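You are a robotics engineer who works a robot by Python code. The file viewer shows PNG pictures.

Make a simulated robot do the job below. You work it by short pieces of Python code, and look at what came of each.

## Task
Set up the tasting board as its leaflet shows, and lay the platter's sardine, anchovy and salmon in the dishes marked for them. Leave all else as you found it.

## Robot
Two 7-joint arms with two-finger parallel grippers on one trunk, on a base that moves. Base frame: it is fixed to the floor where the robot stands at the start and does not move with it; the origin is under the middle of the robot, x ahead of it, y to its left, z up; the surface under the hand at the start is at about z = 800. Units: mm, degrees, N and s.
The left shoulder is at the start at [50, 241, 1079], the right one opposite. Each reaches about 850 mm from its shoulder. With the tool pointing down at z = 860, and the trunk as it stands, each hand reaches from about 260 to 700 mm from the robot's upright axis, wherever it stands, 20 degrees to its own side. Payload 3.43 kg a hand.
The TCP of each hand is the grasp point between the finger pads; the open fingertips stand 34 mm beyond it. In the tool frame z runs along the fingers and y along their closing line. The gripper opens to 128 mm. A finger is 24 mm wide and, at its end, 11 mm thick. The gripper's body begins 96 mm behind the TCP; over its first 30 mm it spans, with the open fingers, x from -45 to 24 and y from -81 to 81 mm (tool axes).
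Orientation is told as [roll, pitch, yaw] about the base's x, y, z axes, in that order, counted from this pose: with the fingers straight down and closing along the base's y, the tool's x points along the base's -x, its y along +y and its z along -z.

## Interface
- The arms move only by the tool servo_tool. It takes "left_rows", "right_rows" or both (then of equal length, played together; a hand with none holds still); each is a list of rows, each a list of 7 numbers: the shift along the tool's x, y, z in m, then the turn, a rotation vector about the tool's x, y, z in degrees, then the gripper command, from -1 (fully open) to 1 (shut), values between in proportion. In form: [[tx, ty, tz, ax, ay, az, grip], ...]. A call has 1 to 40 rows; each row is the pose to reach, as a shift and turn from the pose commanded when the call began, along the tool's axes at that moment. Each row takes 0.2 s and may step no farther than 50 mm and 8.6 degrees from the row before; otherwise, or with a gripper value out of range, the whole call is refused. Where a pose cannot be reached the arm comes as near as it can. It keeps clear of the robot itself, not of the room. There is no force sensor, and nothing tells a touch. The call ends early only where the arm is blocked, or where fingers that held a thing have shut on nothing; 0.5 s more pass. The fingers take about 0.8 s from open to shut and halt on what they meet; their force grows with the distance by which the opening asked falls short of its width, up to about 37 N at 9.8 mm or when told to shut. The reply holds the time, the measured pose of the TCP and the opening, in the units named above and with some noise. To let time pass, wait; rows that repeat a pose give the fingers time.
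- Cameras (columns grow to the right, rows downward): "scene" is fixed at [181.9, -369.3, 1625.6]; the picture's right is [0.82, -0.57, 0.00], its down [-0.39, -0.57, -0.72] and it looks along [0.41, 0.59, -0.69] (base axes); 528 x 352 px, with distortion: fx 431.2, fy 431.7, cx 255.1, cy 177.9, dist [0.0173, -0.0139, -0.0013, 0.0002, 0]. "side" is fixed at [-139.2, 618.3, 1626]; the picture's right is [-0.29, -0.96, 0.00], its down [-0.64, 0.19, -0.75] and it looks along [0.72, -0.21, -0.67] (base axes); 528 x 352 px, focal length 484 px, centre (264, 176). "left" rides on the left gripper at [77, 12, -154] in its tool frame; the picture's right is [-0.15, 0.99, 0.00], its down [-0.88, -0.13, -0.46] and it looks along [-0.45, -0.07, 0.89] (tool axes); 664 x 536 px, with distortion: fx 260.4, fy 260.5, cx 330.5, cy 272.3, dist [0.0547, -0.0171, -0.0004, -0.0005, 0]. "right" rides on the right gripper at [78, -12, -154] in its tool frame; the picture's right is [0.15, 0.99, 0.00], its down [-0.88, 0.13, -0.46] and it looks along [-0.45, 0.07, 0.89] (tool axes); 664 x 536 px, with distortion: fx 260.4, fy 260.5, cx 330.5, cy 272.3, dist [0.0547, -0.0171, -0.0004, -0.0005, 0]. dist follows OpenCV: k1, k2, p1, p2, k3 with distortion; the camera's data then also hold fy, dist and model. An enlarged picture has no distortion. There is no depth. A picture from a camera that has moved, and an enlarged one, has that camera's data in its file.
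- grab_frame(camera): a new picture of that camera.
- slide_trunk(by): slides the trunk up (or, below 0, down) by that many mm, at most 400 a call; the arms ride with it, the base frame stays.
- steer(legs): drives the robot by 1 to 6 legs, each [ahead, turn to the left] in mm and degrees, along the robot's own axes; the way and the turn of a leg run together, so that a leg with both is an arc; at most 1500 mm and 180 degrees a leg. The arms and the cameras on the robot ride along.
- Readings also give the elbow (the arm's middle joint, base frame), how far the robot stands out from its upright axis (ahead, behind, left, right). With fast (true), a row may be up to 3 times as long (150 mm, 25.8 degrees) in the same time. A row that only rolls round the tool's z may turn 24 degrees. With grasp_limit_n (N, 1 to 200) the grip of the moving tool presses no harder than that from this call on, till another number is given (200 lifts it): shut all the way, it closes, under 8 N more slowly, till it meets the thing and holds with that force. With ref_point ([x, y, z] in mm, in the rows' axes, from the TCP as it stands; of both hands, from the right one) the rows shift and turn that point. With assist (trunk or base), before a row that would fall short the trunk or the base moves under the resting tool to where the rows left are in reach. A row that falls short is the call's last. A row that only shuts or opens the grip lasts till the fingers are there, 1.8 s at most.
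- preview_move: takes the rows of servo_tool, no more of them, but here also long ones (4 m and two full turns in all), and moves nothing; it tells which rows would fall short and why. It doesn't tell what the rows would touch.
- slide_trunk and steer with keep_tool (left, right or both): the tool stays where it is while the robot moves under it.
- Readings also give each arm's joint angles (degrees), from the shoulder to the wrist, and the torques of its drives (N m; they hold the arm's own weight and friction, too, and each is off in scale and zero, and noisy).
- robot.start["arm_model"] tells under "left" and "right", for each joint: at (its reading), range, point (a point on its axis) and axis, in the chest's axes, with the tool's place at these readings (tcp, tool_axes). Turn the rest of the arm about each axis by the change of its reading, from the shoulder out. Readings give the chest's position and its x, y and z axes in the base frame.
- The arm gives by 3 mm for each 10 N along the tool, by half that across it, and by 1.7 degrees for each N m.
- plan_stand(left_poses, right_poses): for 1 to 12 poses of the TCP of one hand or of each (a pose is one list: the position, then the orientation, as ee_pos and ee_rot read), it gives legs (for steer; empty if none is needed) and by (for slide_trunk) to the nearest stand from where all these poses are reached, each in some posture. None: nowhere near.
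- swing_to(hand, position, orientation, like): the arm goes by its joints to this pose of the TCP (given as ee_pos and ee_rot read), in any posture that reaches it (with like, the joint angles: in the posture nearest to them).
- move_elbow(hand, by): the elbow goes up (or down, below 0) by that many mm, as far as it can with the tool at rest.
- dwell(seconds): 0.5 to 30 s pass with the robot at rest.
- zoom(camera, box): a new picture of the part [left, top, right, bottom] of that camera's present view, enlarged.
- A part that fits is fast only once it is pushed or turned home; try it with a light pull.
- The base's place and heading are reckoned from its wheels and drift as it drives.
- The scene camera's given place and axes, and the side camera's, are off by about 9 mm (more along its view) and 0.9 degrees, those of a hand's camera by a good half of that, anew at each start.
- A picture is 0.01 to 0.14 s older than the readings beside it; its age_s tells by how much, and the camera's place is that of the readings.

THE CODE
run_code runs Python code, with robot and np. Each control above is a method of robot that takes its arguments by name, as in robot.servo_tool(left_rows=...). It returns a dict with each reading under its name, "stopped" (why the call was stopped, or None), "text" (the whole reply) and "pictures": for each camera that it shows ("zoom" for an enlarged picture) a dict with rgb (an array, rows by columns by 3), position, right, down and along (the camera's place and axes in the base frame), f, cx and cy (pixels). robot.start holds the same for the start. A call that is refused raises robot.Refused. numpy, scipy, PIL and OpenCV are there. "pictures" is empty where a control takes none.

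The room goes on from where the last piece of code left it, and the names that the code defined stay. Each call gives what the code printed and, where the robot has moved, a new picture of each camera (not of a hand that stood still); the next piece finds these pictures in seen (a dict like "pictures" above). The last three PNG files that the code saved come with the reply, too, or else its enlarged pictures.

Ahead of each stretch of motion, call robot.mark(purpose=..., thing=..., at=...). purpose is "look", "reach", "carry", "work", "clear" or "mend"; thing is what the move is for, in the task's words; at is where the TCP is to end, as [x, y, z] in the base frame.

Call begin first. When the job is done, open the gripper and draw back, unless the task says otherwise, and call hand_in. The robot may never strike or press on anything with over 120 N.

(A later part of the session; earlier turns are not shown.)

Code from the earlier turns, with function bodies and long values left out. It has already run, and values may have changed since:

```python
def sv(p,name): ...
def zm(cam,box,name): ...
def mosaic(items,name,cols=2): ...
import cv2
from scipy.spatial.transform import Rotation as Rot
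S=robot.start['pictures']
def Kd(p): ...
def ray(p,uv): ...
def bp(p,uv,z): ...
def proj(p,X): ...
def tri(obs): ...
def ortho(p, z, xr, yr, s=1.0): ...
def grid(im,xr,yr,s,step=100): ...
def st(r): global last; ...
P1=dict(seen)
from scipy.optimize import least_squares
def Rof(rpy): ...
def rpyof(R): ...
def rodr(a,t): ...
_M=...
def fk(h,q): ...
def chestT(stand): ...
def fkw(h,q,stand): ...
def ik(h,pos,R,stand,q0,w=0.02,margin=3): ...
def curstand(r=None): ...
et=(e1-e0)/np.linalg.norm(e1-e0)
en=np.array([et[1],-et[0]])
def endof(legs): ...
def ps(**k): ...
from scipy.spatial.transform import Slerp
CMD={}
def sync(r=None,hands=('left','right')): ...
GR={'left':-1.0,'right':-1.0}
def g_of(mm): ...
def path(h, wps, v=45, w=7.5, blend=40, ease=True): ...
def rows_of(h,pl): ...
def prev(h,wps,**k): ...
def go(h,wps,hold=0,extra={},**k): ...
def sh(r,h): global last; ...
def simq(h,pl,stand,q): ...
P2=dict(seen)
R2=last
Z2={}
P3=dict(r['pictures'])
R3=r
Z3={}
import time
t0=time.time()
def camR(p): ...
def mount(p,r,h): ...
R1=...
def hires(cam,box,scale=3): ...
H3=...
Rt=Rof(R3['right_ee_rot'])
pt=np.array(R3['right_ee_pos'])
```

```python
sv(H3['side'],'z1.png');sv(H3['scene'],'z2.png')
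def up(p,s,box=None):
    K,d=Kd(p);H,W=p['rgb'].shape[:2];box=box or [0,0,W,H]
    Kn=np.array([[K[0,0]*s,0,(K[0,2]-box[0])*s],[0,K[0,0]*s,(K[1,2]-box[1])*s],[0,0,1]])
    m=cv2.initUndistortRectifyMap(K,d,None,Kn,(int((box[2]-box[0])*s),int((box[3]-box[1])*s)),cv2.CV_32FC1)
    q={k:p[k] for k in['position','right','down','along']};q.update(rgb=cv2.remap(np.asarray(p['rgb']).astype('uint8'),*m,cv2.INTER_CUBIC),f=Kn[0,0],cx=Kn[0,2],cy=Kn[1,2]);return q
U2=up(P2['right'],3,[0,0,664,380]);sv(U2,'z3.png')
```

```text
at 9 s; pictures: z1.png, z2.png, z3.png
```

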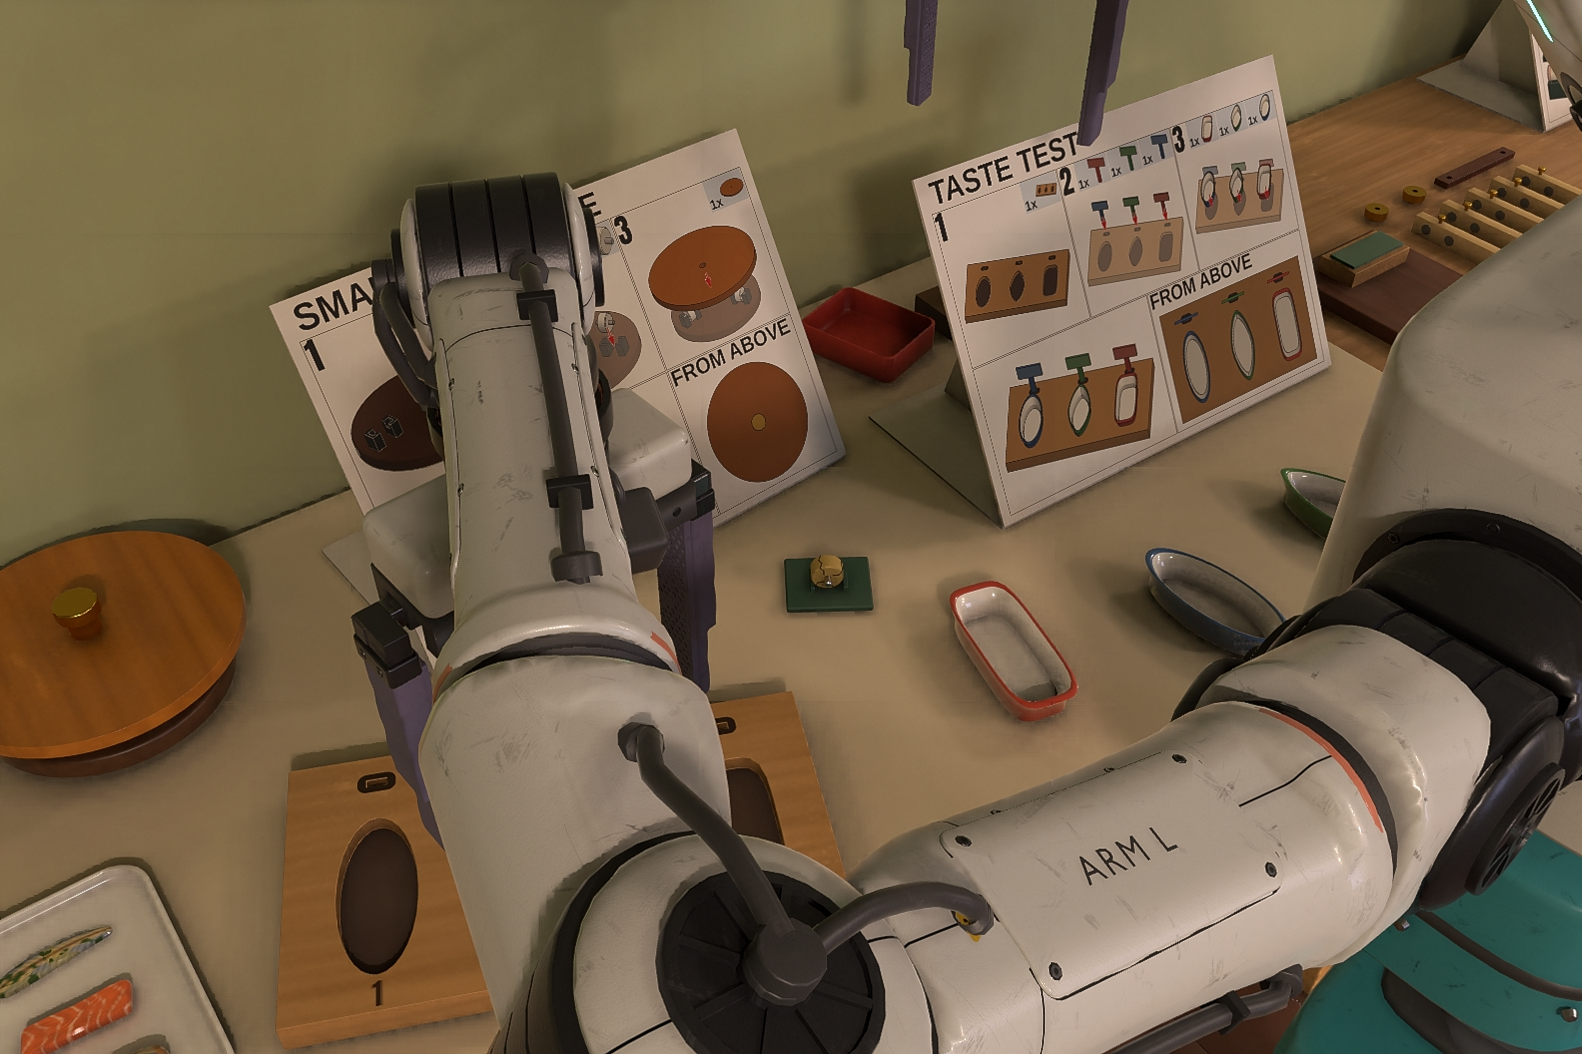

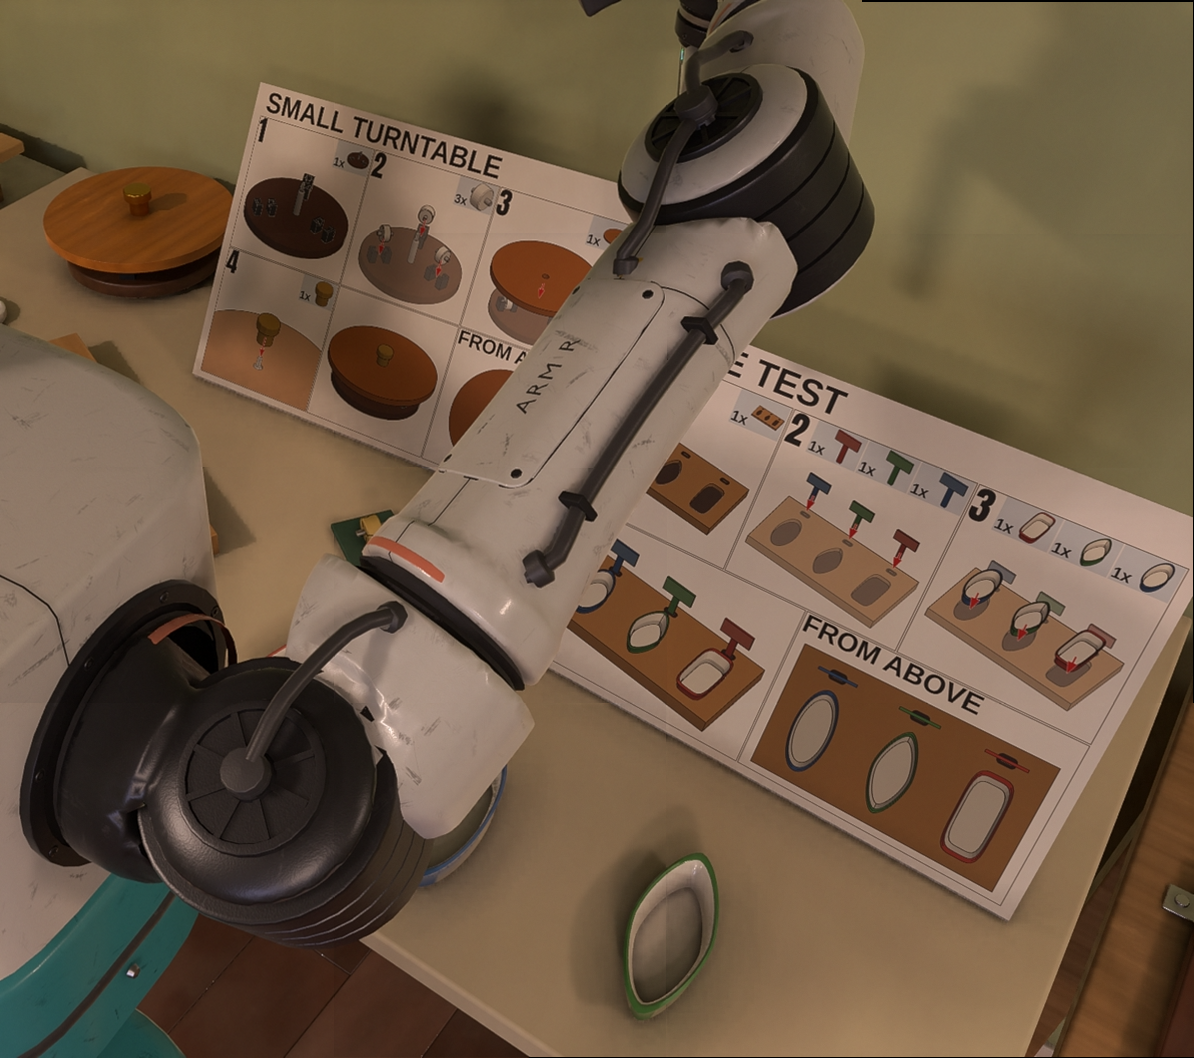

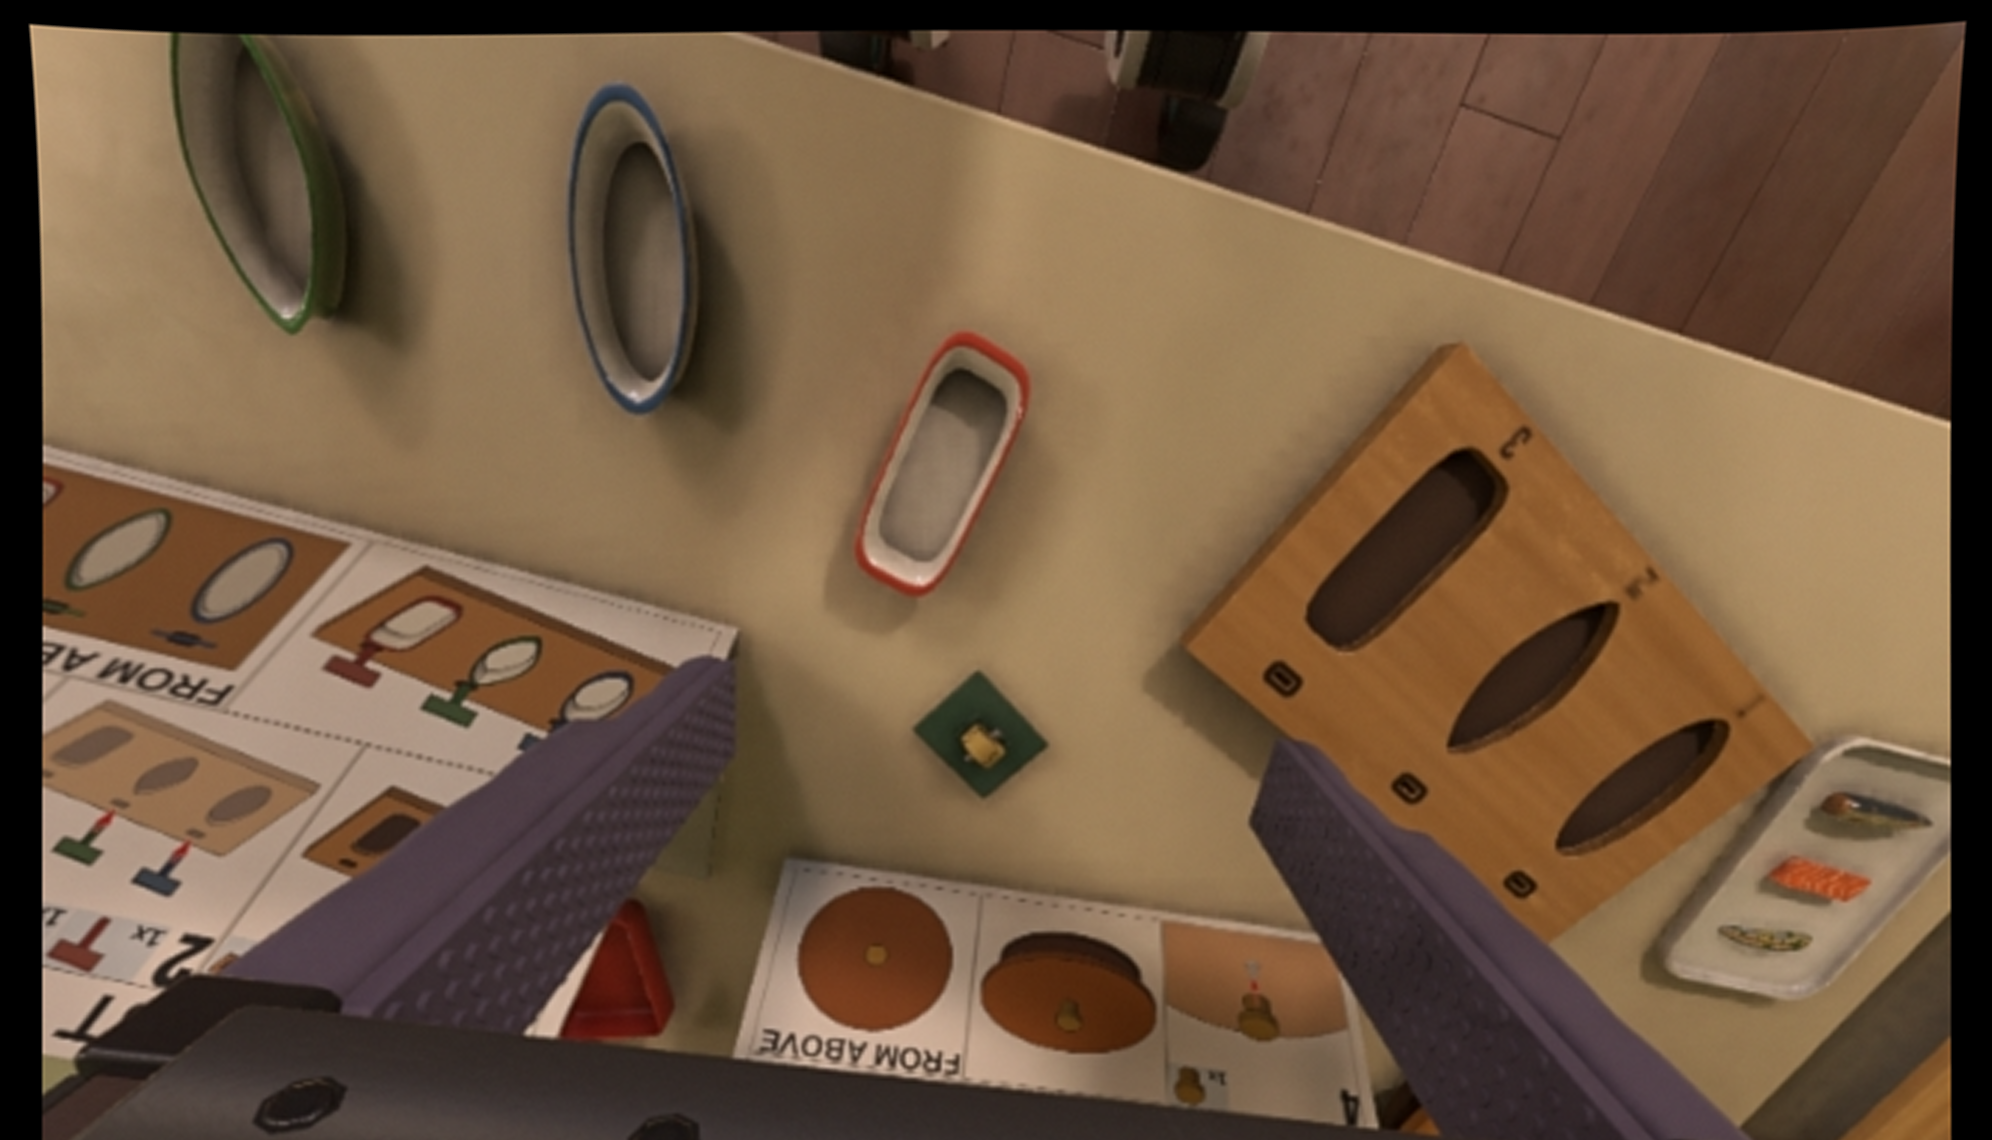

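```python
def T4(R,t):
    T=np.eye(4);T[:3,:3]=R;T[:3,3]=t;return T
def camT(p): return T4(camR(p),np.array(p['position'],float))
def v2T(v): return T4(Rot.from_rotvec(np.radians(v[3:])).as_matrix(),v[:3])
def T2v(T): return np.r_[T[:3,3],np.degrees(Rot.from_matrix(T[:3,:3]).as_rotvec())]
def withT(p,T):
    q=dict(p);q.update(position=T[:3,3],right=T[:3,0],down=T[:3,1],along=T[:3,2]);return q
inv=np.linalg.inv
NOM={'right':v2T(np.array([77.6,-11.5,-153.6,-22.37,-19.35,80.02])),'left':v2T(np.array([77.4,11.6,-154.4,-20.08,-23.26,96.34]))}
MNT={k:v.copy() for k,v in NOM.items()}
def toolT(p,r,h):
    Ta=camT(p)@inv(NOM[h])
    if r is None: return Ta
    Tb=T4(Rof(r[h+'_ee_rot']),r[h+'_ee_pos'])
    return Ta@v2T(T2v(inv(Ta)@Tb)/2)
V={}
def addview(n,cam,pics,r,stand):
    V[n]=dict(cam=cam,pics=pics,stand=stand,T=camT(pics[0]),T0=camT(pics[0]))
    if cam in NOM:
        V[n]['tool']=toolT(pics[0],r,cam)
        V[n]['T']=STD.setdefault(stand,np.eye(4))@V[n]['tool']@MNT[cam]
STD={}
addview('side','side',[H3['side'],P1['side']],None,None)
addview('scene','scene',[H3['scene'],S['scene'],P1['scene']],None,None)
addview('r0','right',[S['right']],robot.start,0);addview('l0','left',[S['left']],robot.start,0)
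addview('r1','right',[P1['right']],R1,1);addview('l1','left',[P1['left']],R1,1)
addview('r2','right',[U2,Z2['boardR']],R2,2);addview('l2','left',[H3['left'],Z2['rack']],R2,2)
addview('r3','right',[H3['right'],Z3['rack']],R3,2)
def VP(n,i=0): return withT(V[n]['pics'][i],V[n]['T'])
def nrm(p,uv):
    K,d=Kd(p);return cv2.undistortPoints(np.array([[uv]],float),K,d)[0,0]
OBS={} # (pt,view)->(xy,sigma)
def ob(pt,n,uv,i=0,s=1.5):
    p=V[n]['pics'][i];OBS[(pt,n)]=(nrm(p,uv),s/p['f'])
man={'A_tl':[('r3',(1205,614)),('side',(917,180)),('scene',(341,100),1)],
'A_bl':[('r3',(872,338)),('side',(1005,526)),('l2',(283,597)),('r2',(738,628)),('r0',(397,352.5)),('r1',(220,336.5))],
'A_br':[('side',(1331,366)),('scene',(1009,920))],
'B_tr':[('r3',(1729,724)),('side',(736,128)),('scene',(349,65),1)],
'B_br':[('r3',(1163,433)),('side',(846,455)),('r2',(786,858))],
'B_tl':[('side',(270,305)),('scene',(261,83))],
'B_bl':[('scene',(192,373)),('l2',(948,706))],
'B_k':[('r3',(1335,317)),('side',(758.5,422.5)),('r2',(876,954))],
's1':[('side',(376,782)),('l2',(1058,629)),('r2',(351,453.5),1),('l0',(566,321))],
's2':[('l2',(894,577)),('r2',(263,378),1)],
's3':[('r2',(163.5,290.5),1),('l0',(391.3,328.2)),('side',(239.5,242),1),('r0',(636,304)),('r1',(423,358))],
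'b_fr':[('side',(792,692)),('r2',(85,265),1),('l2',(621,521))],
'b_fl':[('side',(289,772)),('l2',(1123,676)),('scene',(77,334))],
'b_nr':[('l2',(680,223)),('r2',(303,25),1),('l0',(345.5,209))],
'b_nl':[('r2',(585,346),1),('side',(276,1031))]}
for k,l in man.items():
    for o in l: ob(k,*o)
PT={}
from scipy.sparse import lil_matrix
EXTRA=[]
def triN(pt):
    A=np.zeros((3,3));b=np.zeros(3)
    for (k,n),(xy,s) in OBS.items():
        if k==pt:
            T=V[n]['T'];v=T[:3,:3]@np.r_[xy,1];v/=np.linalg.norm(v);M=np.eye(3)-np.outer(v,v);A+=M;b+=M@T[:3,3]
    return np.linalg.solve(A,b)
def BA(verbose=True):
    from collections import Counter
    cnt=Counter(k for k,n in OBS);pts=[k for k in cnt if cnt[k]>=2]
    for k in pts:
        if k not in PT: PT[k]=triN(k)
    vs=list(V);ss=list(STD);ms=['right','left']
    oi=[(pts.index(k),vs.index(n),xy,s) for (k,n),(xy,s) in OBS.items() if cnt[k]>=2]
    ip=np.array([o[0] for o in oi]);iv=np.array([o[1] for o in oi]);XY=np.array([o[2] for o in oi]);SG=np.array([o[3] for o in oi])
    nv,ns=len(vs),len(ss);o1=6*nv;o2=o1+6*ns;o3=o2+12
    C=T4(np.eye(3),[400,200,800]);Ci=inv(C)
    x=np.r_[np.zeros(o1),np.concatenate([T2v(Ci@STD[s]@C) for s in ss]),np.concatenate([T2v(inv(NOM[m])@MNT[m]) for m in ms]),np.concatenate([PT[k] for k in pts])]
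    def un(x):
        return np.array([V[n]['T']@v2T(x[6*i:6*i+6]) for i,n in enumerate(vs)]),{s:C@v2T(x[o1+6*i:o1+6*i+6])@Ci for i,s in enumerate(ss)},{m:NOM[m]@v2T(x[o2+6*i:o2+6*i+6]) for i,m in enumerate(ms)},x[o3:].reshape(-1,3)
    def fo(x):
        Ts,St,Mn,X=un(x);Cc=np.einsum('nji,nj->ni',Ts[iv,:3,:3],X[ip]-Ts[iv,:3,3])
        return (Cc[:,:2]/Cc[:,2:]-XY)/SG[:,None]
    def fp(x):
        Ts,St,Mn,X=un(x);r=[]
        for i,n in enumerate(vs):
            v=V[n]
            if v['cam'] in NOM: r.append(T2v(inv(St[v['stand']]@v['tool'])@Ts[i]@inv(Mn[v['cam']]))/[.7,.7,.7,.08,.08,.08])
            else: r.append(T2v(inv(v['T0'])@Ts[i])/[8,8,14,.7,.7,.7])
        for i,s in enumerate(ss): r.append(x[o1+6*i:o1+6*i+6]/([.01]*3+[.001]*3 if s==2 else [15,15,.3,.03,.03,1.5]))
        for i in range(2): r.append(x[o2+6*i:o2+6*i+6]/[4,4,6,.4,.4,.4])
        for e in EXTRA: r.append(e(Mn))
        return np.concatenate(r)
    N=len(oi);ar=np.arange(N)
    for it in range(10):
        r0=fo(x);w=1/np.sqrt(1+(r0**2).sum(1)/(4 if it>1 else 400))
        J=np.zeros((N,2,len(x)))
        for k in range(6):
            d=np.zeros(len(x));d[k:o1:6]=1e-4;J[ar,:,6*iv+k]=(fo(x+d)-r0)/1e-4
        for k in range(3):
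            d=np.zeros(len(x));d[o3+k::3]=1e-4;J[ar,:,o3+3*ip+k]=(fo(x+d)-r0)/1e-4
        p0=fp(x);Jp=np.zeros((len(p0),len(x)))
        for k in range(o3):
            d=np.zeros(len(x));d[k]=1e-4;Jp[:,k]=(fp(x+d)-p0)/1e-4
        Jo=(J*w[:,None,None]).reshape(2*N,-1);Hs=Jo.T@Jo+Jp.T@Jp+1e-7*np.eye(len(x))
        dx=np.linalg.solve(Hs,-(Jo.T@(r0*w[:,None]).ravel()+Jp.T@p0));x=x+dx
        if it>2 and np.abs(dx[:o3]).max()<.01: break
    e=np.linalg.norm(fo(x),axis=1);pp=fp(x);Ts,St,Mn,X=un(x)
    for i,n in enumerate(vs): V[n]['T']=Ts[i]
    STD.update(St);MNT.update(Mn);PT.update(dict(zip(pts,X)))
    if verbose:
        sd=np.sqrt(np.diag(inv(Hs)))
        for i,n in list(enumerate(vs))[-(verbose if verbose is not True else 99):]: print(n,(iv==i).sum(),round(float(np.median(e[iv==i])),2) if (iv==i).any() else None,np.round(pp[6*i:6*i+6],1))
        for i,m in enumerate(ms): print(m,T2v(MNT[m]),'sd',sd[o2+6*i:o2+6*i+6])
        for i,s in list(enumerate(ss))[-3:]: print('stand',s,x[o1+6*i:o1+6*i+6])
BA()
for k in man: print(k,PT[k])
```

```text
side 12 0.36 [ 0.2  0.2 -0.9 -0.5  0.3 -0.6]
scene 6 0.18 [-0.3 -0.3  0.1  0.6 -0.7 -0.3]
r0 2 0.46 [ 0.1 -0.  -0.  -0.   0.1 -0.1]
l0 3 0.31 [-0.1  0.   0.   0.  -0.  -0.1]
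r1 2 0.44 [-0.   0.  -0.1  0.  -0.1 -0. ]
l1 0 None [ 0. -0.  0.  0. -0. -0.]
r2 9 0.51 [-0.3 -0.   0.1  0.2 -0.1 -0.2]
l2 7 0.25 [ 0.2 -0.  -0.1  0.1  0.1  0.2]
r3 5 0.22 [ 0.  -0.1  0.2 -0.1  0.1  0.2]
right [  70.7   -13.65 -145.14  -22.41  -19.65   79.95] sd [2.41 2.65 3.65 0.26 0.24 0.22]
left [  81.23   11.9  -160.33  -19.77  -23.41   96.61] sd [3.27 3.05 3.78 0.31 0.23 0.24]
stand 0 [-3.41  2.77 -0.    0.    0.    0.55]
stand 1 [ 0.52  0.26  0.02  0.   -0.    0.19]
stand 2 [ 0. -0. -0.  0.  0. -0.]
A_tl [ 816.74  223.99 1069.36]
A_bl [675.82 176.79 809.21]
A_br [ 806.88 -221.94  807.82]
B_tr [ 944.76  337.68 1066.93]
B_br [807.74 276.48 807.39]
B_tl [ 774.39  720.29 1067.36]
B_bl [635.24 657.68 811.41]
B_k [805.25 357.94 863.12]
s1 [530.33 709.22 829.33]
s2 [521.49 589.62 828.9 ]
s3 [512.66 469.52 829.49]
b_fr [531.28 408.78 826.76]
b_fl [557.06 767.26 828.29]
b_nr [332.69 423.55 826.04]
b_nl [358.89 782.07 828.9 ]
at 9 s; pictures: none, as the robot has not moved
```

```python
def rect(p,O,U,W,ur,wr,s=2.0,gray=True):
    a,b=np.meshgrid(np.arange(ur[0],ur[1],1/s),np.arange(wr[0],wr[1],1/s))
    P=O+a.reshape(-1,1)*U+b.reshape(-1,1)*W
    C=(P-np.array(p['position']))@np.array([p['right'],p['down'],p['along']],float).T
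    K,d=Kd(p);x=C[:,0]/C[:,2];y=C[:,1]/C[:,2];r2=x*x+y*y
    k=1+d[0]*r2+d[1]*r2*r2
    u=K[0,0]*(x*k+2*d[2]*x*y+d[3]*(r2+2*x*x))+K[0,2];v=K[1,1]*(y*k+d[2]*(r2+2*y*y)+2*d[3]*x*y)+K[1,2]
    H_,W_=p['rgb'].shape[:2]
    ok=(C[:,2]>0)&(r2<3.2)&(u>6)&(v>6)&(u<W_-7)&(v<H_-7);u[~ok]=-10;v[~ok]=-10
    im=cv2.remap(np.asarray(p['rgb']).astype('uint8'),u.reshape(a.shape).astype('float32'),v.reshape(a.shape).astype('float32'),cv2.INTER_CUBIC)
    if gray: im=cv2.GaussianBlur(cv2.cvtColor(im,cv2.COLOR_RGB2GRAY).astype('float32'),(0,0),1.5)
    return im,ok.reshape(a.shape)
def un_(v): return np.array(v,float)/np.linalg.norm(v)
def plane(o,a,b):
    U=un_(a-o);W=b-o;W=un_(W-U*(W@U));return o,U,W,(0,(a-o)@U),(0,(b-o)@W)
PL={'A':plane(PT['A_bl'],PT['A_br'],PT['A_tl']),'B':plane(PT['B_bl'],PT['B_br'],PT['B_tl']),'b':plane(PT['b_nl'],PT['b_nr'],PT['b_fl'])}
FT={}
def mkfeat(pl,n,i=0,nmax=60,q=0.05):
    O,U,W,ur,wr=PL[pl];p=VP(n,i);im,ok=rect(p,O,U,W,ur,wr)
    m=cv2.erode(ok.astype('uint8'),np.ones((41,41),'uint8'),borderValue=0)
    cs=cv2.goodFeaturesToTrack(im,nmax,q,36,mask=m,blockSize=15)
    for j,c in enumerate(cs[:,0]):
        X=O+U*c[0]/2+W*c[1]/2;t,_=rect(p,X,U,W,(-12,12.1),(-12,12.1))
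        k=f'{pl}_{n}{i}_{j}';FT[k]=(t,U,W);PT[k]=X;ob(k,n,proj(p,X)[0],i,0.6)
def match(n,rad=5,th=0.88):
    c=0
    for k,(t,U,W) in FT.items():
        if k.split('_')[1][:-1]==n: continue
        for i in range(len(V[n]['pics'])):
            p=VP(n,i);d=un_(np.array(p['position'])-PT[k])
            if abs(d@np.cross(U,W))<0.25: continue
            im,ok=rect(p,PT[k],U,W,(-12-rad,12.1+rad),(-12-rad,12.1+rad))
            if not ok.all(): continue
            r=cv2.matchTemplate(im,t,cv2.TM_CCOEFF_NORMED);_,mx,_,(a,b)=cv2.minMaxLoc(r)
            if mx<th or min(a,b)==0 or a>=r.shape[1]-1 or b>=r.shape[0]-1: continue
            da=(r[b,a-1]-r[b,a+1])/(2*(r[b,a-1]-2*mx+r[b,a+1]));db=(r[b-1,a]-r[b+1,a])/(2*(r[b-1,a]-2*mx+r[b+1,a]))
            ob(k,n,proj(p,PT[k]+U*((a+da)/2-rad)+W*((b+db)/2-rad))[0],i,0.7 if p['f']>500 else 0.3);c+=1;break
    return c
mkfeat('A','side');mkfeat('B','r3',nmax=30);mkfeat('B','scene',nmax=30);mkfeat('b','l2',nmax=25,q=0.03);mkfeat('b','r2',1,nmax=25,q=0.03)
for n in V: print(n,match(n),end='; ')
print();BA()
for k in man: print(k,PT[k])
def toolray(h,p,uv):
    xy=nrm(p,uv);T=MNT[h];return T[:3,3],T[:3,:3]@np.r_[xy,1]
def toolbp(h,p,uv,ax,val):
    o,v=toolray(h,p,uv);return o+v*(val-o[ax])/v[ax]
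for p,uv in [(Z3['fa'],(443,121)),(Z3['fa'],(445,310)),(Z3['fb'],(170,98)),(Z3['fb'],(114,256))]: print(toolbp('right',p,uv,2,34))
for uv in [(737,435),(763,511),(1243,364),(1244,449)]: print(toolbp('left',H3['left'],uv,2,34))
```

```text
side 48; scene 70; r0 0; l0 18; r1 7; l1 3; r2 35; l2 16; r3 49; 
side 118 0.21 [ 0.6  0.8 -1.1 -0.1  0.1 -0.3]
scene 98 0.24 [-0.4 -0.1  0.2  0.7 -0.5 -0.3]
r0 2 0.86 [ 0.2 -0.2  0.2  0.1  0.1 -0. ]
l0 21 0.59 [-0.2  0.2 -0.3  0.1 -0.1 -0.1]
r1 9 0.32 [-0.3  0.2 -0.4 -0.2 -0.2  0.2]
l1 3 0.22 [ 0.3 -0.2  0.4 -0.1  0.3  0. ]
r2 58 0.27 [-0.1 -0.   0.4 -0.  -0.  -0.5]
l2 32 0.31 [-0.  -0.1 -0.2  0.1 -0.1  0.2]
r3 67 0.16 [ 0.  -0.  -0.1  0.2 -0.   0.3]
right [  70.8   -12.24 -146.43  -22.42  -19.77   80.09] sd [1.2  1.73 3.17 0.09 0.13 0.18]
left [  80.95   11.2  -160.88  -19.95  -23.24   96.56] sd [2.48 2.47 3.37 0.15 0.13 0.18]
stand 0 [-5.09  3.99  0.02 -0.    0.    0.47]
stand 1 [-1.94  0.47  0.    0.    0.    0.19]
stand 2 [ 0. -0. -0. -0.  0. -0.]
A_tl [ 818.38  224.58 1069.32]
A_bl [676.68 177.39 807.48]
A_br [ 807.51 -222.05  807.21]
B_tr [ 945.59  337.44 1068.81]
B_br [809.34 276.9  806.44]
B_tl [ 776.68  720.87 1067.27]
B_bl [638.52 660.28 808.56]
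B_k [806.93 358.65 862.64]
s1 [530.65 710.94 829.83]
s2 [521.99 591.32 829.14]
s3 [512.67 471.3  829.99]
b_fr [531.42 410.08 826.37]
b_fl [559.76 769.69 825.98]
b_nr [332.86 425.2  827.  ]
b_nl [358.94 783.97 828.55]
[  9.96 -65.39  34.  ]
[-14.49 -65.32  34.  ]
[ 9.37 67.34 34.  ]
[-13.    66.96  34.  ]
[  7.8  -65.81  34.  ]
[-15.56 -65.27  34.  ]
[ 7.56 67.18 34.  ]
[-16.44  67.39  34.  ]
at 9 s; pictures: none, as the robot has not moved
```

```python
FO={'right':[(nrm(Z3['fa'],(443,121)),[11.7,-65,34]),(nrm(Z3['fa'],(445,310)),[-11.7,-65,34]),(nrm(Z3['fb'],(170,98)),[11.7,65,34]),(nrm(Z3['fb'],(114,260)),[-11.7,65,34])],
'left':[(nrm(H3['left'],uv),X) for uv,X in [((737,435),[11.7,-65,34]),((763,511),[-11.7,-65,34]),((1243,364),[11.7,65,34]),((1244,449),[-11.7,65,34])]]}
def fing(Mn):
    r=[]
    for h in FO:
        for xy,X in FO[h]:
            C=inv(Mn[h])@np.r_[X,1];r+=list((C[:2]/C[2]-xy)*C[2]/0.7)
    return np.array(r)
EXTRA[:]=[fing];BA(1)
for k in ['A_tl','A_bl','A_br','s1','s2','s3']: print(k,PT[k])
a=VP('r3',1);b=VP('l2',1)
print('red stem base',tri([(a,(417,100)),(b,(297,212))]))
print('red head bottom-left front',tri([(a,(474,107)),(b,(279,314))]))
print('red head top-left front',tri([(a,(490,140)),(b,(208,390))]))
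print('block rear left top',tri([(a,(533,77)),(b,(437,265))]))
print('block rear left top',tri([(a,(533,77)),(VP('side'),(916,296))]))
print('table corner',tri([(VP('r3'),(178,733)),(VP('r0'),(50,248))]),tri([(VP('l2'),(1700,95)),(VP('l1'),(624,284))]))
print('leaf foot',tri([(VP('r3'),(1150,553)),(VP('side'),(868,418))]))
for z in (900,910,920):
  print(z,[bp(a,uv,z)[:2] for uv in [(490,140),(492,150),(386,245),(394,255),(364,280),(366,290),(273,375),(278,383),(253,405),(171,483)]])
for z in (830,840): print(z,[bp(a,uv,z)[:2] for uv in [(420,104),(314,229),(216,342),(533,77),(118,367)]])
print('back edge',[ (bp(VP('r3'),uv,802),en@bp(VP('r3'),uv,802)[:2]) for uv in [(1470,603),(1020,1088)]])
```

```text
r3 67 0.16 [-0.4  0.  -0.   0.2 -0.2  0.3]
right [  71.53  -13.   -142.83  -22.42  -19.75   79.95] sd [0.5  0.45 0.78 0.09 0.11 0.1 ]
left [  83.44    9.98 -156.9   -20.    -23.25   96.4 ] sd [0.58 0.64 0.87 0.14 0.11 0.1 ]
stand 0 [-3.87  3.57  0.04  0.    0.    0.46]
stand 1 [-1.77  0.2   0.02  0.    0.    0.19]
stand 2 [ 0.  0. -0. -0.  0. -0.]
A_tl [ 817.4   224.52 1065.89]
A_bl [675.99 176.91 804.29]
A_br [ 807.66 -221.81  804.18]
s1 [528.75 709.63 826.4 ]
s2 [520.41 590.09 825.72]
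s3 [511.49 470.16 826.5 ]
red stem base (array([989.26,  93.2 , 827.52]), [0.7559964322585014, 0.755996432258553])
red head bottom-left front (array([984.4 , 118.28, 865.41]), [0.06856151380298171, 0.06856151380305116])
red head top-left front (array([981.94, 120.85, 894.32]), [0.677789043627771, 0.6777890436279811])
block rear left top (array([1010.15,  136.84,  825.17]), [0.27628487928664736, 0.2762848792864448])
block rear left top (array([1012.43,  135.36,  820.35]), [0.644004521426035, 0.6440045214260347])
table corner (array([ 569.13, -349.83,  795.77]), [0.6926072866949665, 0.6926072866947184]) (array([115.86, 927.64, 803.47]), [0.2403277324197947, 0.24032773241994906])
leaf foot (array([860.89, 237.21, 797.62]), [0.5868102598723162, 0.586810259872436])
900 [array([978.9 , 122.57]), array([982.78, 120.94]), array([994.3 ,  68.43]), array([999.72,  68.25]), array([1002.52,   53.04]), array([1006.74,   51.01]), array([1018.97,   -0.81]), array([1023.33,   -1.63]), array([1026.49,  -16.04]), array([1039.81,  -67.39])]
910 [array([972.75, 124.67]), array([976.54, 123.09]), array([987.76,  71.89]), array([993.05,  71.72]), array([995.78,  56.89]), array([999.89,  54.92]), array([1011.82,    4.4 ]), array([1016.07,    3.6 ]), array([1019.15,  -10.45]), array([1032.14,  -60.5 ])]
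920 [array([966.61, 126.78]), array([970.3 , 125.23]), array([981.23,  75.36]), array([986.39,  75.19]), array([989.04,  60.74]), array([993.05,  58.82]), array([1004.67,    9.61]), array([1008.8 ,    8.83]), array([1011.8 ,   -4.86]), array([1024.46,  -53.62])]
830 [array([990.66,  94.33]), array([1014.95,   24.35]), array([1038.63,  -46.34]), array([1007.15,  137.33]), array([1023.7 ,  -90.54])]
840 [array([985.18,  96.73]), array([1008.95,   28.24]), array([1032.12,  -40.93]), array([1001.32,  138.81]), array([1017.52,  -84.19])]
back edge [(array([1003.34,  379.78,  802.  ]), np.float64(1072.1240186610116)), (array([1172.36,  -80.49,  802.  ]), np.float64(1084.8207911187842))]
at 9 s; pictures: none, as the robot has not moved
```

```python
def nt(n,t): return en*n+et*t
SG={'red':np.array([992.5,93.5]),'blue':np.array([1016.7,23.0]),'green':np.array([1040.5,-47.])}
SL={'red':'s3','green':'s2','blue':'s1'}
q=np.array(last['right_joint angles'])
for hd in np.linspace(25.4,109,8):
    q,e=ik('right',CMD['right'][0],CMD['right'][1],[159.7,75.3,hd,1224],q,w=.05)
print(q,e)
for t in np.linspace(20,-280,5):
    sA=[*nt(176,t),109,1224];q,e=ik('right',CMD['right'][0],CMD['right'][1],sA,q,w=.05)
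print(q,e)
def chain(h,poses,stand,q):
    p0,R0_,_=fkw(h,q,stand)
    for pos,rpy in poses:
        R1_=Rof(rpy);sl=Slerp([0,1],Rot.from_matrix([R0_,R1_]));em=0
        for u in np.linspace(0,1,7)[1:]:
            q,e=ik(h,p0+(np.array(pos)-p0)*u,sl(u).as_matrix(),stand,q,w=.05);em=max(e,em)
        pts=fkw(h,q,stand)[2];print(np.round(pos),rpy,np.round(q),'e',round(em,1),'elb',np.round(pts[3]),'d',round(np.linalg.norm(pts[5]-pts[1])))
        p0,R0_=np.array(pos),R1_
    return q
q=chain('right',[([*(SG['red']-en*50),1180],[0,0,-71]),([*SG['red'],902],[0,0,-71]),([*(SG['red']-en*60),1195],[0,0,-71]),([511,470,900],[0,0,-94]),([*(SG['green']-en*50),1180],[0,0,-71]),([*SG['green'],902],[0,0,-71])],sA,q)
sB=[*nt(176,-165),109,1224]
q=chain('right',[([700,200,1190],[0,0,-80]),([520,590,900],[0,0,-94]),([*(SG['blue']-en*50),1180],[0,0,-71]),([*SG['blue'],902],[0,0,-71])],sB,q)
ea=bp(VP('r3'),(178,733),799);eb=bp(VP('l2'),(1700,95),799);ec=bp(VP('r3'),(331,8),799)
print(ea,eb,ec,np.degrees(np.arctan2(*(eb-ea)[1::-1])),np.cross(un_((eb-ea)[:2].tolist()+[0]),np.array([159.7,75.3,799])-ea)[2])
```

```text
[ 167.     82.89 -122.46    5.   -161.    112.   -118.49] 235.43110360029118
[ 157.8    80.24 -144.     43.8   -91.08  112.    -67.11] 145.70132591834627
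[ 945.   77. 1180.] [0, 0, -71] [ 167.   73. -144.    5. -119.  112.  -84.] e 81.6 elb [ 733.   49. 1318.] d 611
[992.  94. 902.] [0, 0, -71] [ 167.  100. -127.    5. -130.   89.  -89.] e 68.3 elb [ 758.   20. 1182.] d 611
[ 936.   74. 1195.] [0, 0, -71] [ 167.   73. -101.    5. -161.  112.  -86.] e 90.3 elb [ 734.   38. 1329.] d 611
[511 470 900] [0, 0, -94] [  96.   46. -124.   54.  -68.   69.   25.] e 110.4 elb [ 596.  200. 1237.] d 562
[ 993.  -63. 1180.] [0, 0, -71] [ 71. 136. -59.  55. -88. 112. -77.] e 0.1 elb [ 747. -194. 1303.] d 559
[1040.  -47.  902.] [0, 0, -71] [ 106.  129. -101.   44.  -98.   84.  -83.] e 0.0 elb [ 764. -161. 1172.] d 580
[ 700  200 1190] [0, 0, -80] [ 70. 134. -45. 111. -65. 112.  -3.] e 0.0 elb [ 713.  -75. 1306.] d 379
[520 590 900] [0, 0, -94] [  68.   48.  -60.   46. -109.   89.   17.] e 0.1 elb [ 570.  294. 1149.] d 578
[ 969.    7. 1180.] [0, 0, -71] [ 65. 139. -67.  49. -79. 107. -85.] e 0.1 elb [ 700.  -92. 1326.] d 571
[1017.   23.  902.] [0, 0, -71] [ 101.  128. -105.   37.  -90.   81.  -90.] e 0.0 elb [ 729.  -52. 1184.] d 592
[ 570.07 -347.28  799.  ] [114.68 931.33 799.  ] [424.06  60.04 799.  ] 109.60373814351092 244.7980243376039
at 9 s; pictures: none, as the robot has not moved
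```

```python
def equiv(wps,stand):
    Rc,tc=chestT(curstand());Rs,ts=chestT(stand)
    return [(Rc@Rs.T@(np.array(p,float)-ts)+tc,Rc@Rs.T@Rof(r)) for p,r in wps]
def prevlong(h,poses):
    rows=rows_of(h,[(p,R,GR[h]) for p,R in poses])
    try: print(robot.preview_move(**{h+'_rows':rows})['text'])
    except Exception as e: print('ERR',e)
for sA in ([*nt(176,-280),109,1224],[*nt(176,-330),109,1224],[*nt(176,-200),85,1224]):
  print(sA)
  up_=lambda c,z=1190:([*(SG[c]-en*60),z],[0,0,-71])
  dn_=lambda c,z=902:([*SG[c],z],[0,0,-71])
  prevlong('right',equiv([([600,300,1160],[0,0,-20]),up_('red',1150),dn_('red',1000),dn_('red'),dn_('red',1000),up_('red'),([720,200,1190],[0,0,-80]),([511,470,950],[0,0,-94]),([511,470,900],[0,0,-94]),([720,200,1150],[0,0,-80]),up_('green',1150),dn_('green',1000),dn_('green'),up_('green')],sA))
```

```text
[np.float64(256.41015194675026), np.float64(-208.87755738385215), 109, 1224]
right hand would fall short: row 2, 3, 4, 5, 6, 7, 8 (row 2: joint 1, 6 at its end (1 is at the shoulder); short by 370.0 mm and 46.0 degrees; another posture of the arm reaches the last pose; with assist the robot looks for a place from which the rows are in reach)
[np.float64(272.4248135020879), np.float64(-256.2434798943237), 109, 1224]
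right hand would fall short: row 2, 3, 4, 5, 6, 7, 8 (row 2: joint 1, 6 at its end (1 is at the shoulder); short by 310.0 mm and 39.0 degrees; another posture of the arm reaches the last pose; with assist the robot looks for a place from which the rows are in reach)
[np.float64(230.78669345821012), np.float64(-133.0920813670977), 85, 1224]
right hand would fall short: row 2, 3, 6, 8, 9, 10 (row 2: joint 1, 6 at its end (1 is at the shoulder); short by 154.0 mm and 19.0 degrees; another posture of the arm reaches the last pose; with assist the robot looks for a place from which the rows are in reach)
at 9 s; pictures: scene, side
```

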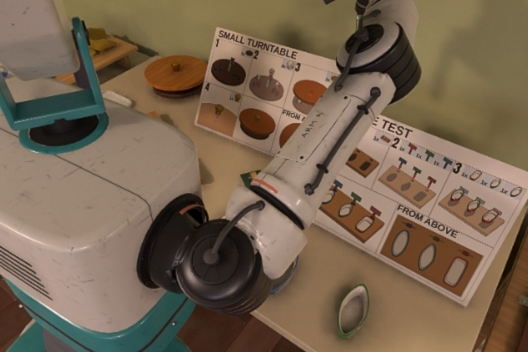

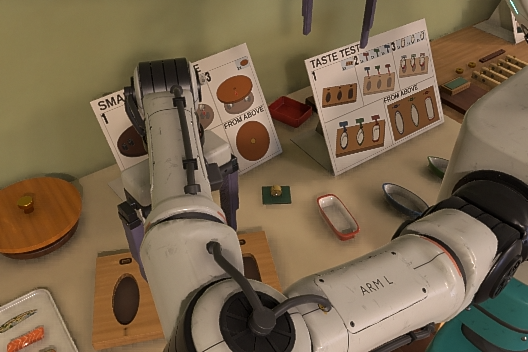

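```python
robot.mark(purpose='reach',thing='red SALMON sign',at=[992,93,902])
r=st(robot.steer(legs=[[0,83.5],[-295,0]]))
sync();print(r['text'])
c=np.array(r['chest position'][:2]);print('n,t',en@c,et@c)
```

```text
stopped None; time_s 14.6; left_ee_pos [-239.6, -18.4, 1118.8]; left_ee_rot [0.0, 0.0, 110.1]; left_finger_gap 128.0; right_ee_pos [226.1, 437.3, 1154.5]; right_ee_rot [0.1, 0.1, 39.9]; right_finger_gap 128.0; robot x, y, heading [260.0, -200.6, 110.0]; chest position [259.1, -201.1, 1224.5]; 
time_s: 14.6
left_ee_pos: [-239.6, -18.4, 1118.8]
left_ee_rot: [0.0, 0.0, 110.1]
left_finger_gap: 128.0
left_joint angles: [-1.6, 108.5, 15.3, 115.5, 112.6, -93.8, 29.0]
left_joint torques: [7.71, 8.64, 6.27, -2.61, 0.02, 0.07, -0.01]
left_elbow: [-267.2, -316.7, 1328.6]
right_ee_pos: [226.1, 437.3, 1154.5]
right_ee_rot: [0.1, 0.1, 39.9]
right_finger_gap: 128.0
right_joint angles: [116.1, 12.1, -119.4, 40.2, -56.2, 95.4, -86.7]
right_joint torques: [15.3, 0.4, 2.91, -3.52, 0.21, -0.22, 0.51]
right_elbow: [416.1, 206.6, 1349.7]
trunk travel left (down, up): [-395.0, 6.0]
robot x, y, heading: [260.0, -200.6, 110.0]
stands out: [691.0, 280.0, 604.0, 361.0]
chest position: [259.1, -201.1, 1224.5]
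chest axes: [[-0.3434, 0.9392, 0.0004], [-0.9392, -0.3434, 0.0], [0.0001, -0.0004, 1.0]]
n,t 181.0392416736956 -273.49371651687585
at 15 s; pictures: scene, right, left, side
```

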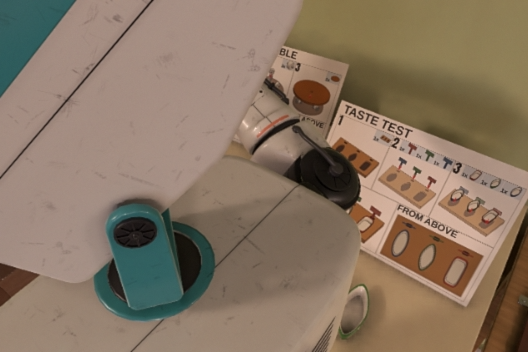

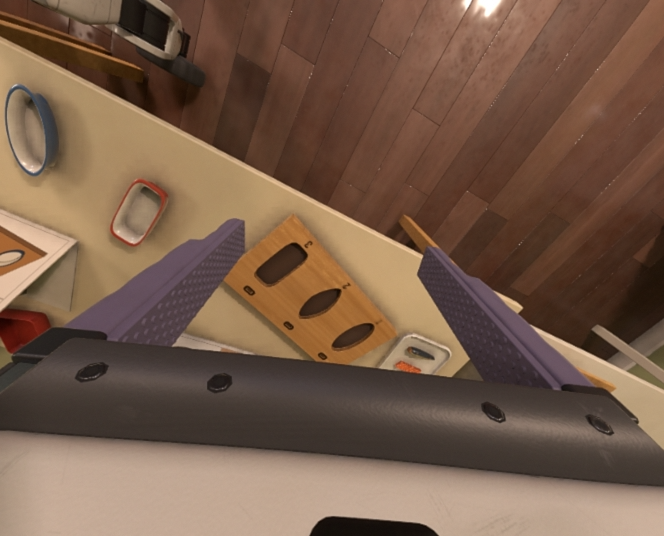

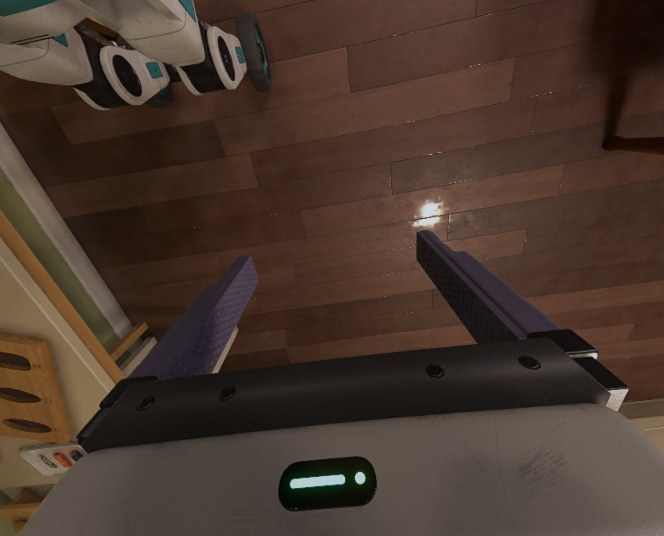

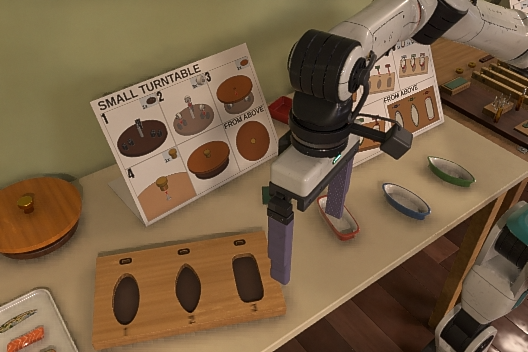

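```python
R4=last
Hs=hires('side',[0,140,500,352],3);V['side']['pics'].insert(1,Hs)
addview('r4','right',[hires('right',[0,50,480,380],3)],R4,3)
V['r4']['pics'].append(seen['right'])
ob('s3','r4',(250,290),1,2);ob('s1','r4',(322,357),1,2);ob('A_bl','r4',(77,241),1,2)
BA(False)
for k in ['s3','s1','A_bl']: del OBS[(k,'r4')]
print(match('r4',rad=8),match('side'));BA(1)
STAND=3
def W2O(X): return (inv(STD[STAND])@np.r_[X,1])[:3]
def O2W(X): return (STD[STAND]@np.r_[X,1])[:3]
def dyaw(): return -T2v(STD[STAND])[5]
print(W2O([*SG['red'],900]),dyaw())
sA=curstand();q0=np.array(last['right_joint angles'])
tgt=W2O([*(SG['red']),1135])
for q3 in (-60,-70,-80):
    qq,e=ik('right',tgt,Rof([0,0,-71.2+dyaw()]),sA,np.array([80,108,q3,45,-90,105,-70.]));print(qq,e,fkw('right',qq,sA)[2][3])
qq,e=ik('right',tgt,Rof([0,0,-71.2+dyaw()]),sA,np.array([80,108,-60,45,-90,105,-70.]))
for u in np.linspace(0,1,11):
    p,R,pts=fkw('right',q0+(qq-q0)*u,sA);print(p,rpyof(R),pts[3])
```

```text
24 58
r4 24 0.24 [ 0.  -0.  -0.2 -0.2 -0.2  0.1]
right [  71.6   -12.99 -142.86  -22.43  -19.76   79.94] sd [0.46 0.43 0.77 0.08 0.09 0.09]
left [  83.39   10.02 -156.88  -19.98  -23.25   96.4 ] sd [0.55 0.59 0.84 0.12 0.1  0.1 ]
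stand 1 [-1.82  0.09  0.01  0.    0.    0.2 ]
stand 2 [ 0.  0. -0. -0.  0. -0.]
stand 3 [ 4.3  -8.49  0.02  0.    0.   -1.54]
[990.62 117.81 899.99] 1.5376050992731762
[ 69.96 114.24 -52.91  47.57 -96.71 109.21 -65.49] 0.0025954403122207766 [ 775.16  -68.41 1274.41]
[ 68.9  114.58 -53.22  47.57 -95.42 108.65 -65.43] 0.0045309478247353855 [ 774.77  -69.18 1276.79]
[ 67.75 114.93 -53.56  47.57 -94.03 108.03 -65.38] 0.006477070339623156 [ 774.32  -69.96 1279.39]
[ 226.55  436.68 1154.47] [ 0.1   0.05 39.76] [ 418.    207.7  1350.65]
[ 290.6   456.5  1129.52] [-1.35  6.09 31.09] [ 468.74  222.33 1324.91]
[ 362.36  468.67 1103.41] [-3.42 10.78 21.45] [ 520.57  225.66 1298.04]
[ 441.31  470.86 1077.82] [-5.91 13.92 10.9 ] [ 571.92  217.35 1272.45]
[ 526.15  460.93 1055.02] [-8.44 15.39 -0.36] [ 621.07  197.74 1250.47]
[ 614.8   437.18 1037.8 ] [-10.54  15.17 -12.01] [ 666.25  167.79 1234.14]
[ 704.33  398.71 1029.25] [-11.68  13.45 -23.76] [ 705.68  129.05 1225.13]
[ 791.09  345.64 1032.45] [-11.42  10.57 -35.39] [ 737.65   83.57 1224.54]
[ 870.79  279.26 1050.09] [ -9.47   6.99 -46.87] [ 760.66   33.76 1232.82]
[ 938.85  202.11 1084.05] [ -5.67   3.26 -58.26] [ 773.46  -17.78 1249.75]
[ 990.62  117.83 1134.98] [  0.     0.   -69.66] [ 775.16  -68.41 1274.41]
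at 15 s; pictures: 155_zoom.png, 156_zoom.png, 157_zoom.png
```

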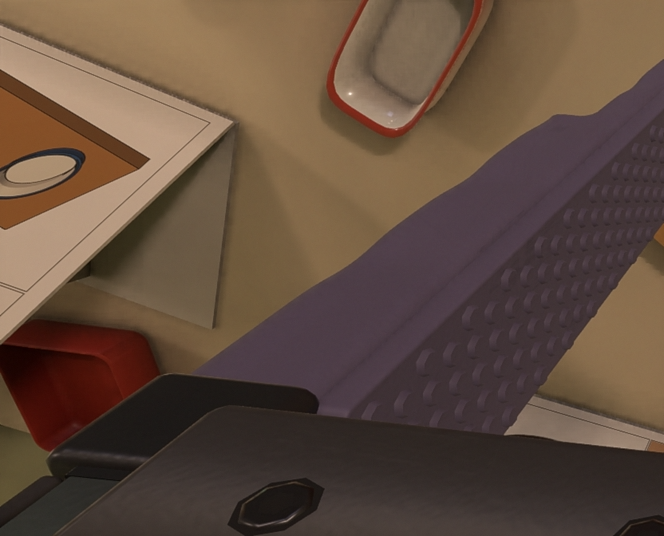

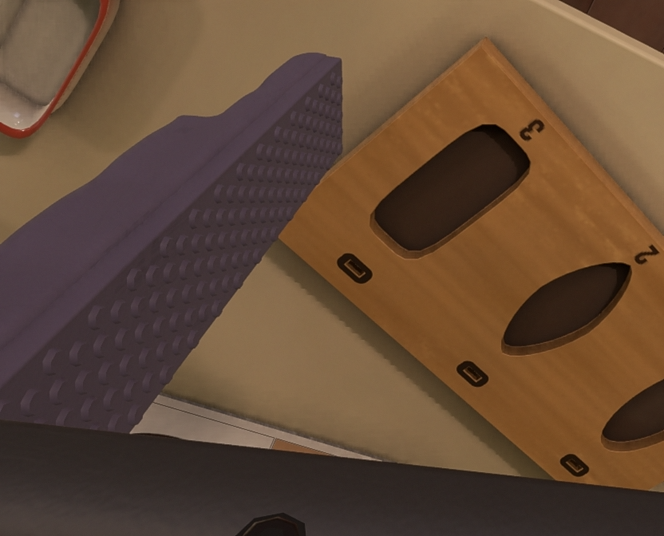

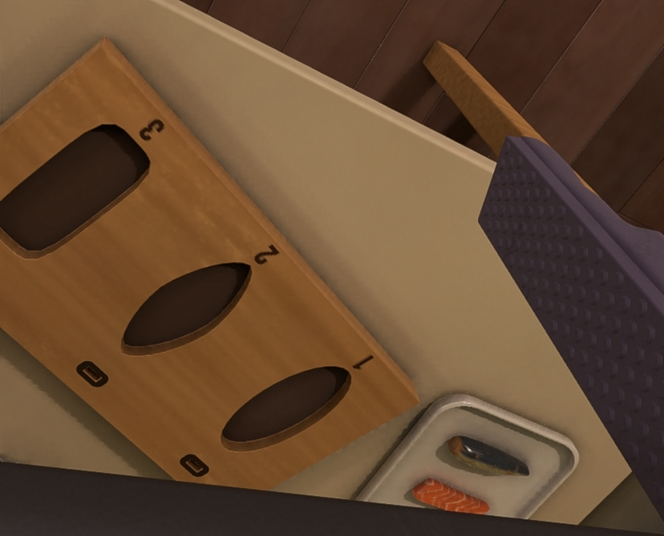

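```python
def ikq(h,pos,R,stand,q0,j,val):
    lim=_M[h]['lim'];q0=np.clip(q0,lim[:,0]+1.1,lim[:,1]-1.1)
    def f(q):
        p,Rq,_=fkw(h,q,stand)
        return np.r_[p-pos,np.degrees(Rot.from_matrix(R.T@Rq).as_rotvec())*4,0.3*(q[j]-val)]
    s=least_squares(f,q0,bounds=(lim[:,0]+1,lim[:,1]-1));return s.x,np.linalg.norm(s.fun[:6])
for pos in ([600,400,1130],[680,360,1130]):
  qq,e=ikq('right',np.array(pos),Rof([0,0,-20]),sA,np.array([90,50,-60,50,-90,105,-70.]),0,90);print(qq,e)
  for u in np.linspace(0,1,5):
    p,R,pts=fkw('right',q0+(qq-q0)*u,sA);print(p,rpyof(R),pts[3])
  chain('right',[([860,290,1130],[0,0,-50]),(tgt,[0,0,-70]),([*tgt[:2],902],[0,0,-70])],sA,qq)
```

```text
[ 96.43  69.94 -71.64  74.67 -94.53 114.   -45.87] 0.47041876125703147
[ 226.55  436.68 1154.47] [ 0.1   0.05 39.76] [ 418.    207.7  1350.65]
[ 305.55  437.05 1129.45] [-4.32  4.12 27.58] [ 490.96  222.4  1322.17]
[ 392.04  434.75 1117.64] [-6.14  4.88 14.15] [ 564.44  216.07 1291.79]
[ 490.41  425.41 1117.3 ] [-4.83  3.13 -1.46] [ 633.79  188.36 1264.44]
[ 599.98  400.02 1129.7 ] [  0.07   0.06 -20.  ] [ 694.15  140.97 1244.62]
[ 860  290 1130] [0, 0, -50] [ 167.   84. -144.   48. -101.  112.  -62.] e 20.0 elb [ 748.   58. 1263.] d 574
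[ 991.  118. 1135.] [0, 0, -70] [ 167.   78. -100.    5. -161.  111.  -87.] e 41.6 elb [ 743.   51. 1304.] d 611
[991. 118. 902.] [0, 0, -70] [ 167.  100. -137.    5. -120.   89.  -88.] e 39.1 elb [ 756.   38. 1181.] d 611
[102.04  81.89 -77.33  77.86 -93.7  114.   -54.63] 2.0615874521170627
[ 226.55  436.68 1154.47] [ 0.1   0.05 39.76] [ 418.    207.7  1350.65]
[ 331.46  443.29 1135.07] [-3.72  4.19 27.34] [ 507.87  219.42 1325.67]
[ 441.39  436.55 1124.18] [-5.15  5.28 13.9 ] [ 595.63  202.78 1295.54]
[ 558.71  411.76 1121.41] [-3.9   3.72 -1.6 ] [ 673.38  158.22 1265.89]
[ 679.91  360.25 1128.67] [  0.32   0.22 -20.  ] [ 733.63   89.42 1241.89]
[ 860  290 1130] [0, 0, -50] [ 167.   84. -144.   48. -101.  112.  -62.] e 20.6 elb [ 748.   58. 1263.] d 574
[ 991.  118. 1135.] [0, 0, -70] [ 167.   78. -100.    5. -161.  111.  -87.] e 41.6 elb [ 743.   51. 1304.] d 611
[991. 118. 902.] [0, 0, -70] [ 167.  100. -137.    5. -120.   89.  -88.] e 39.1 elb [ 756.   38. 1181.] d 611
at 15 s; pictures: none, as the robot has not moved
```

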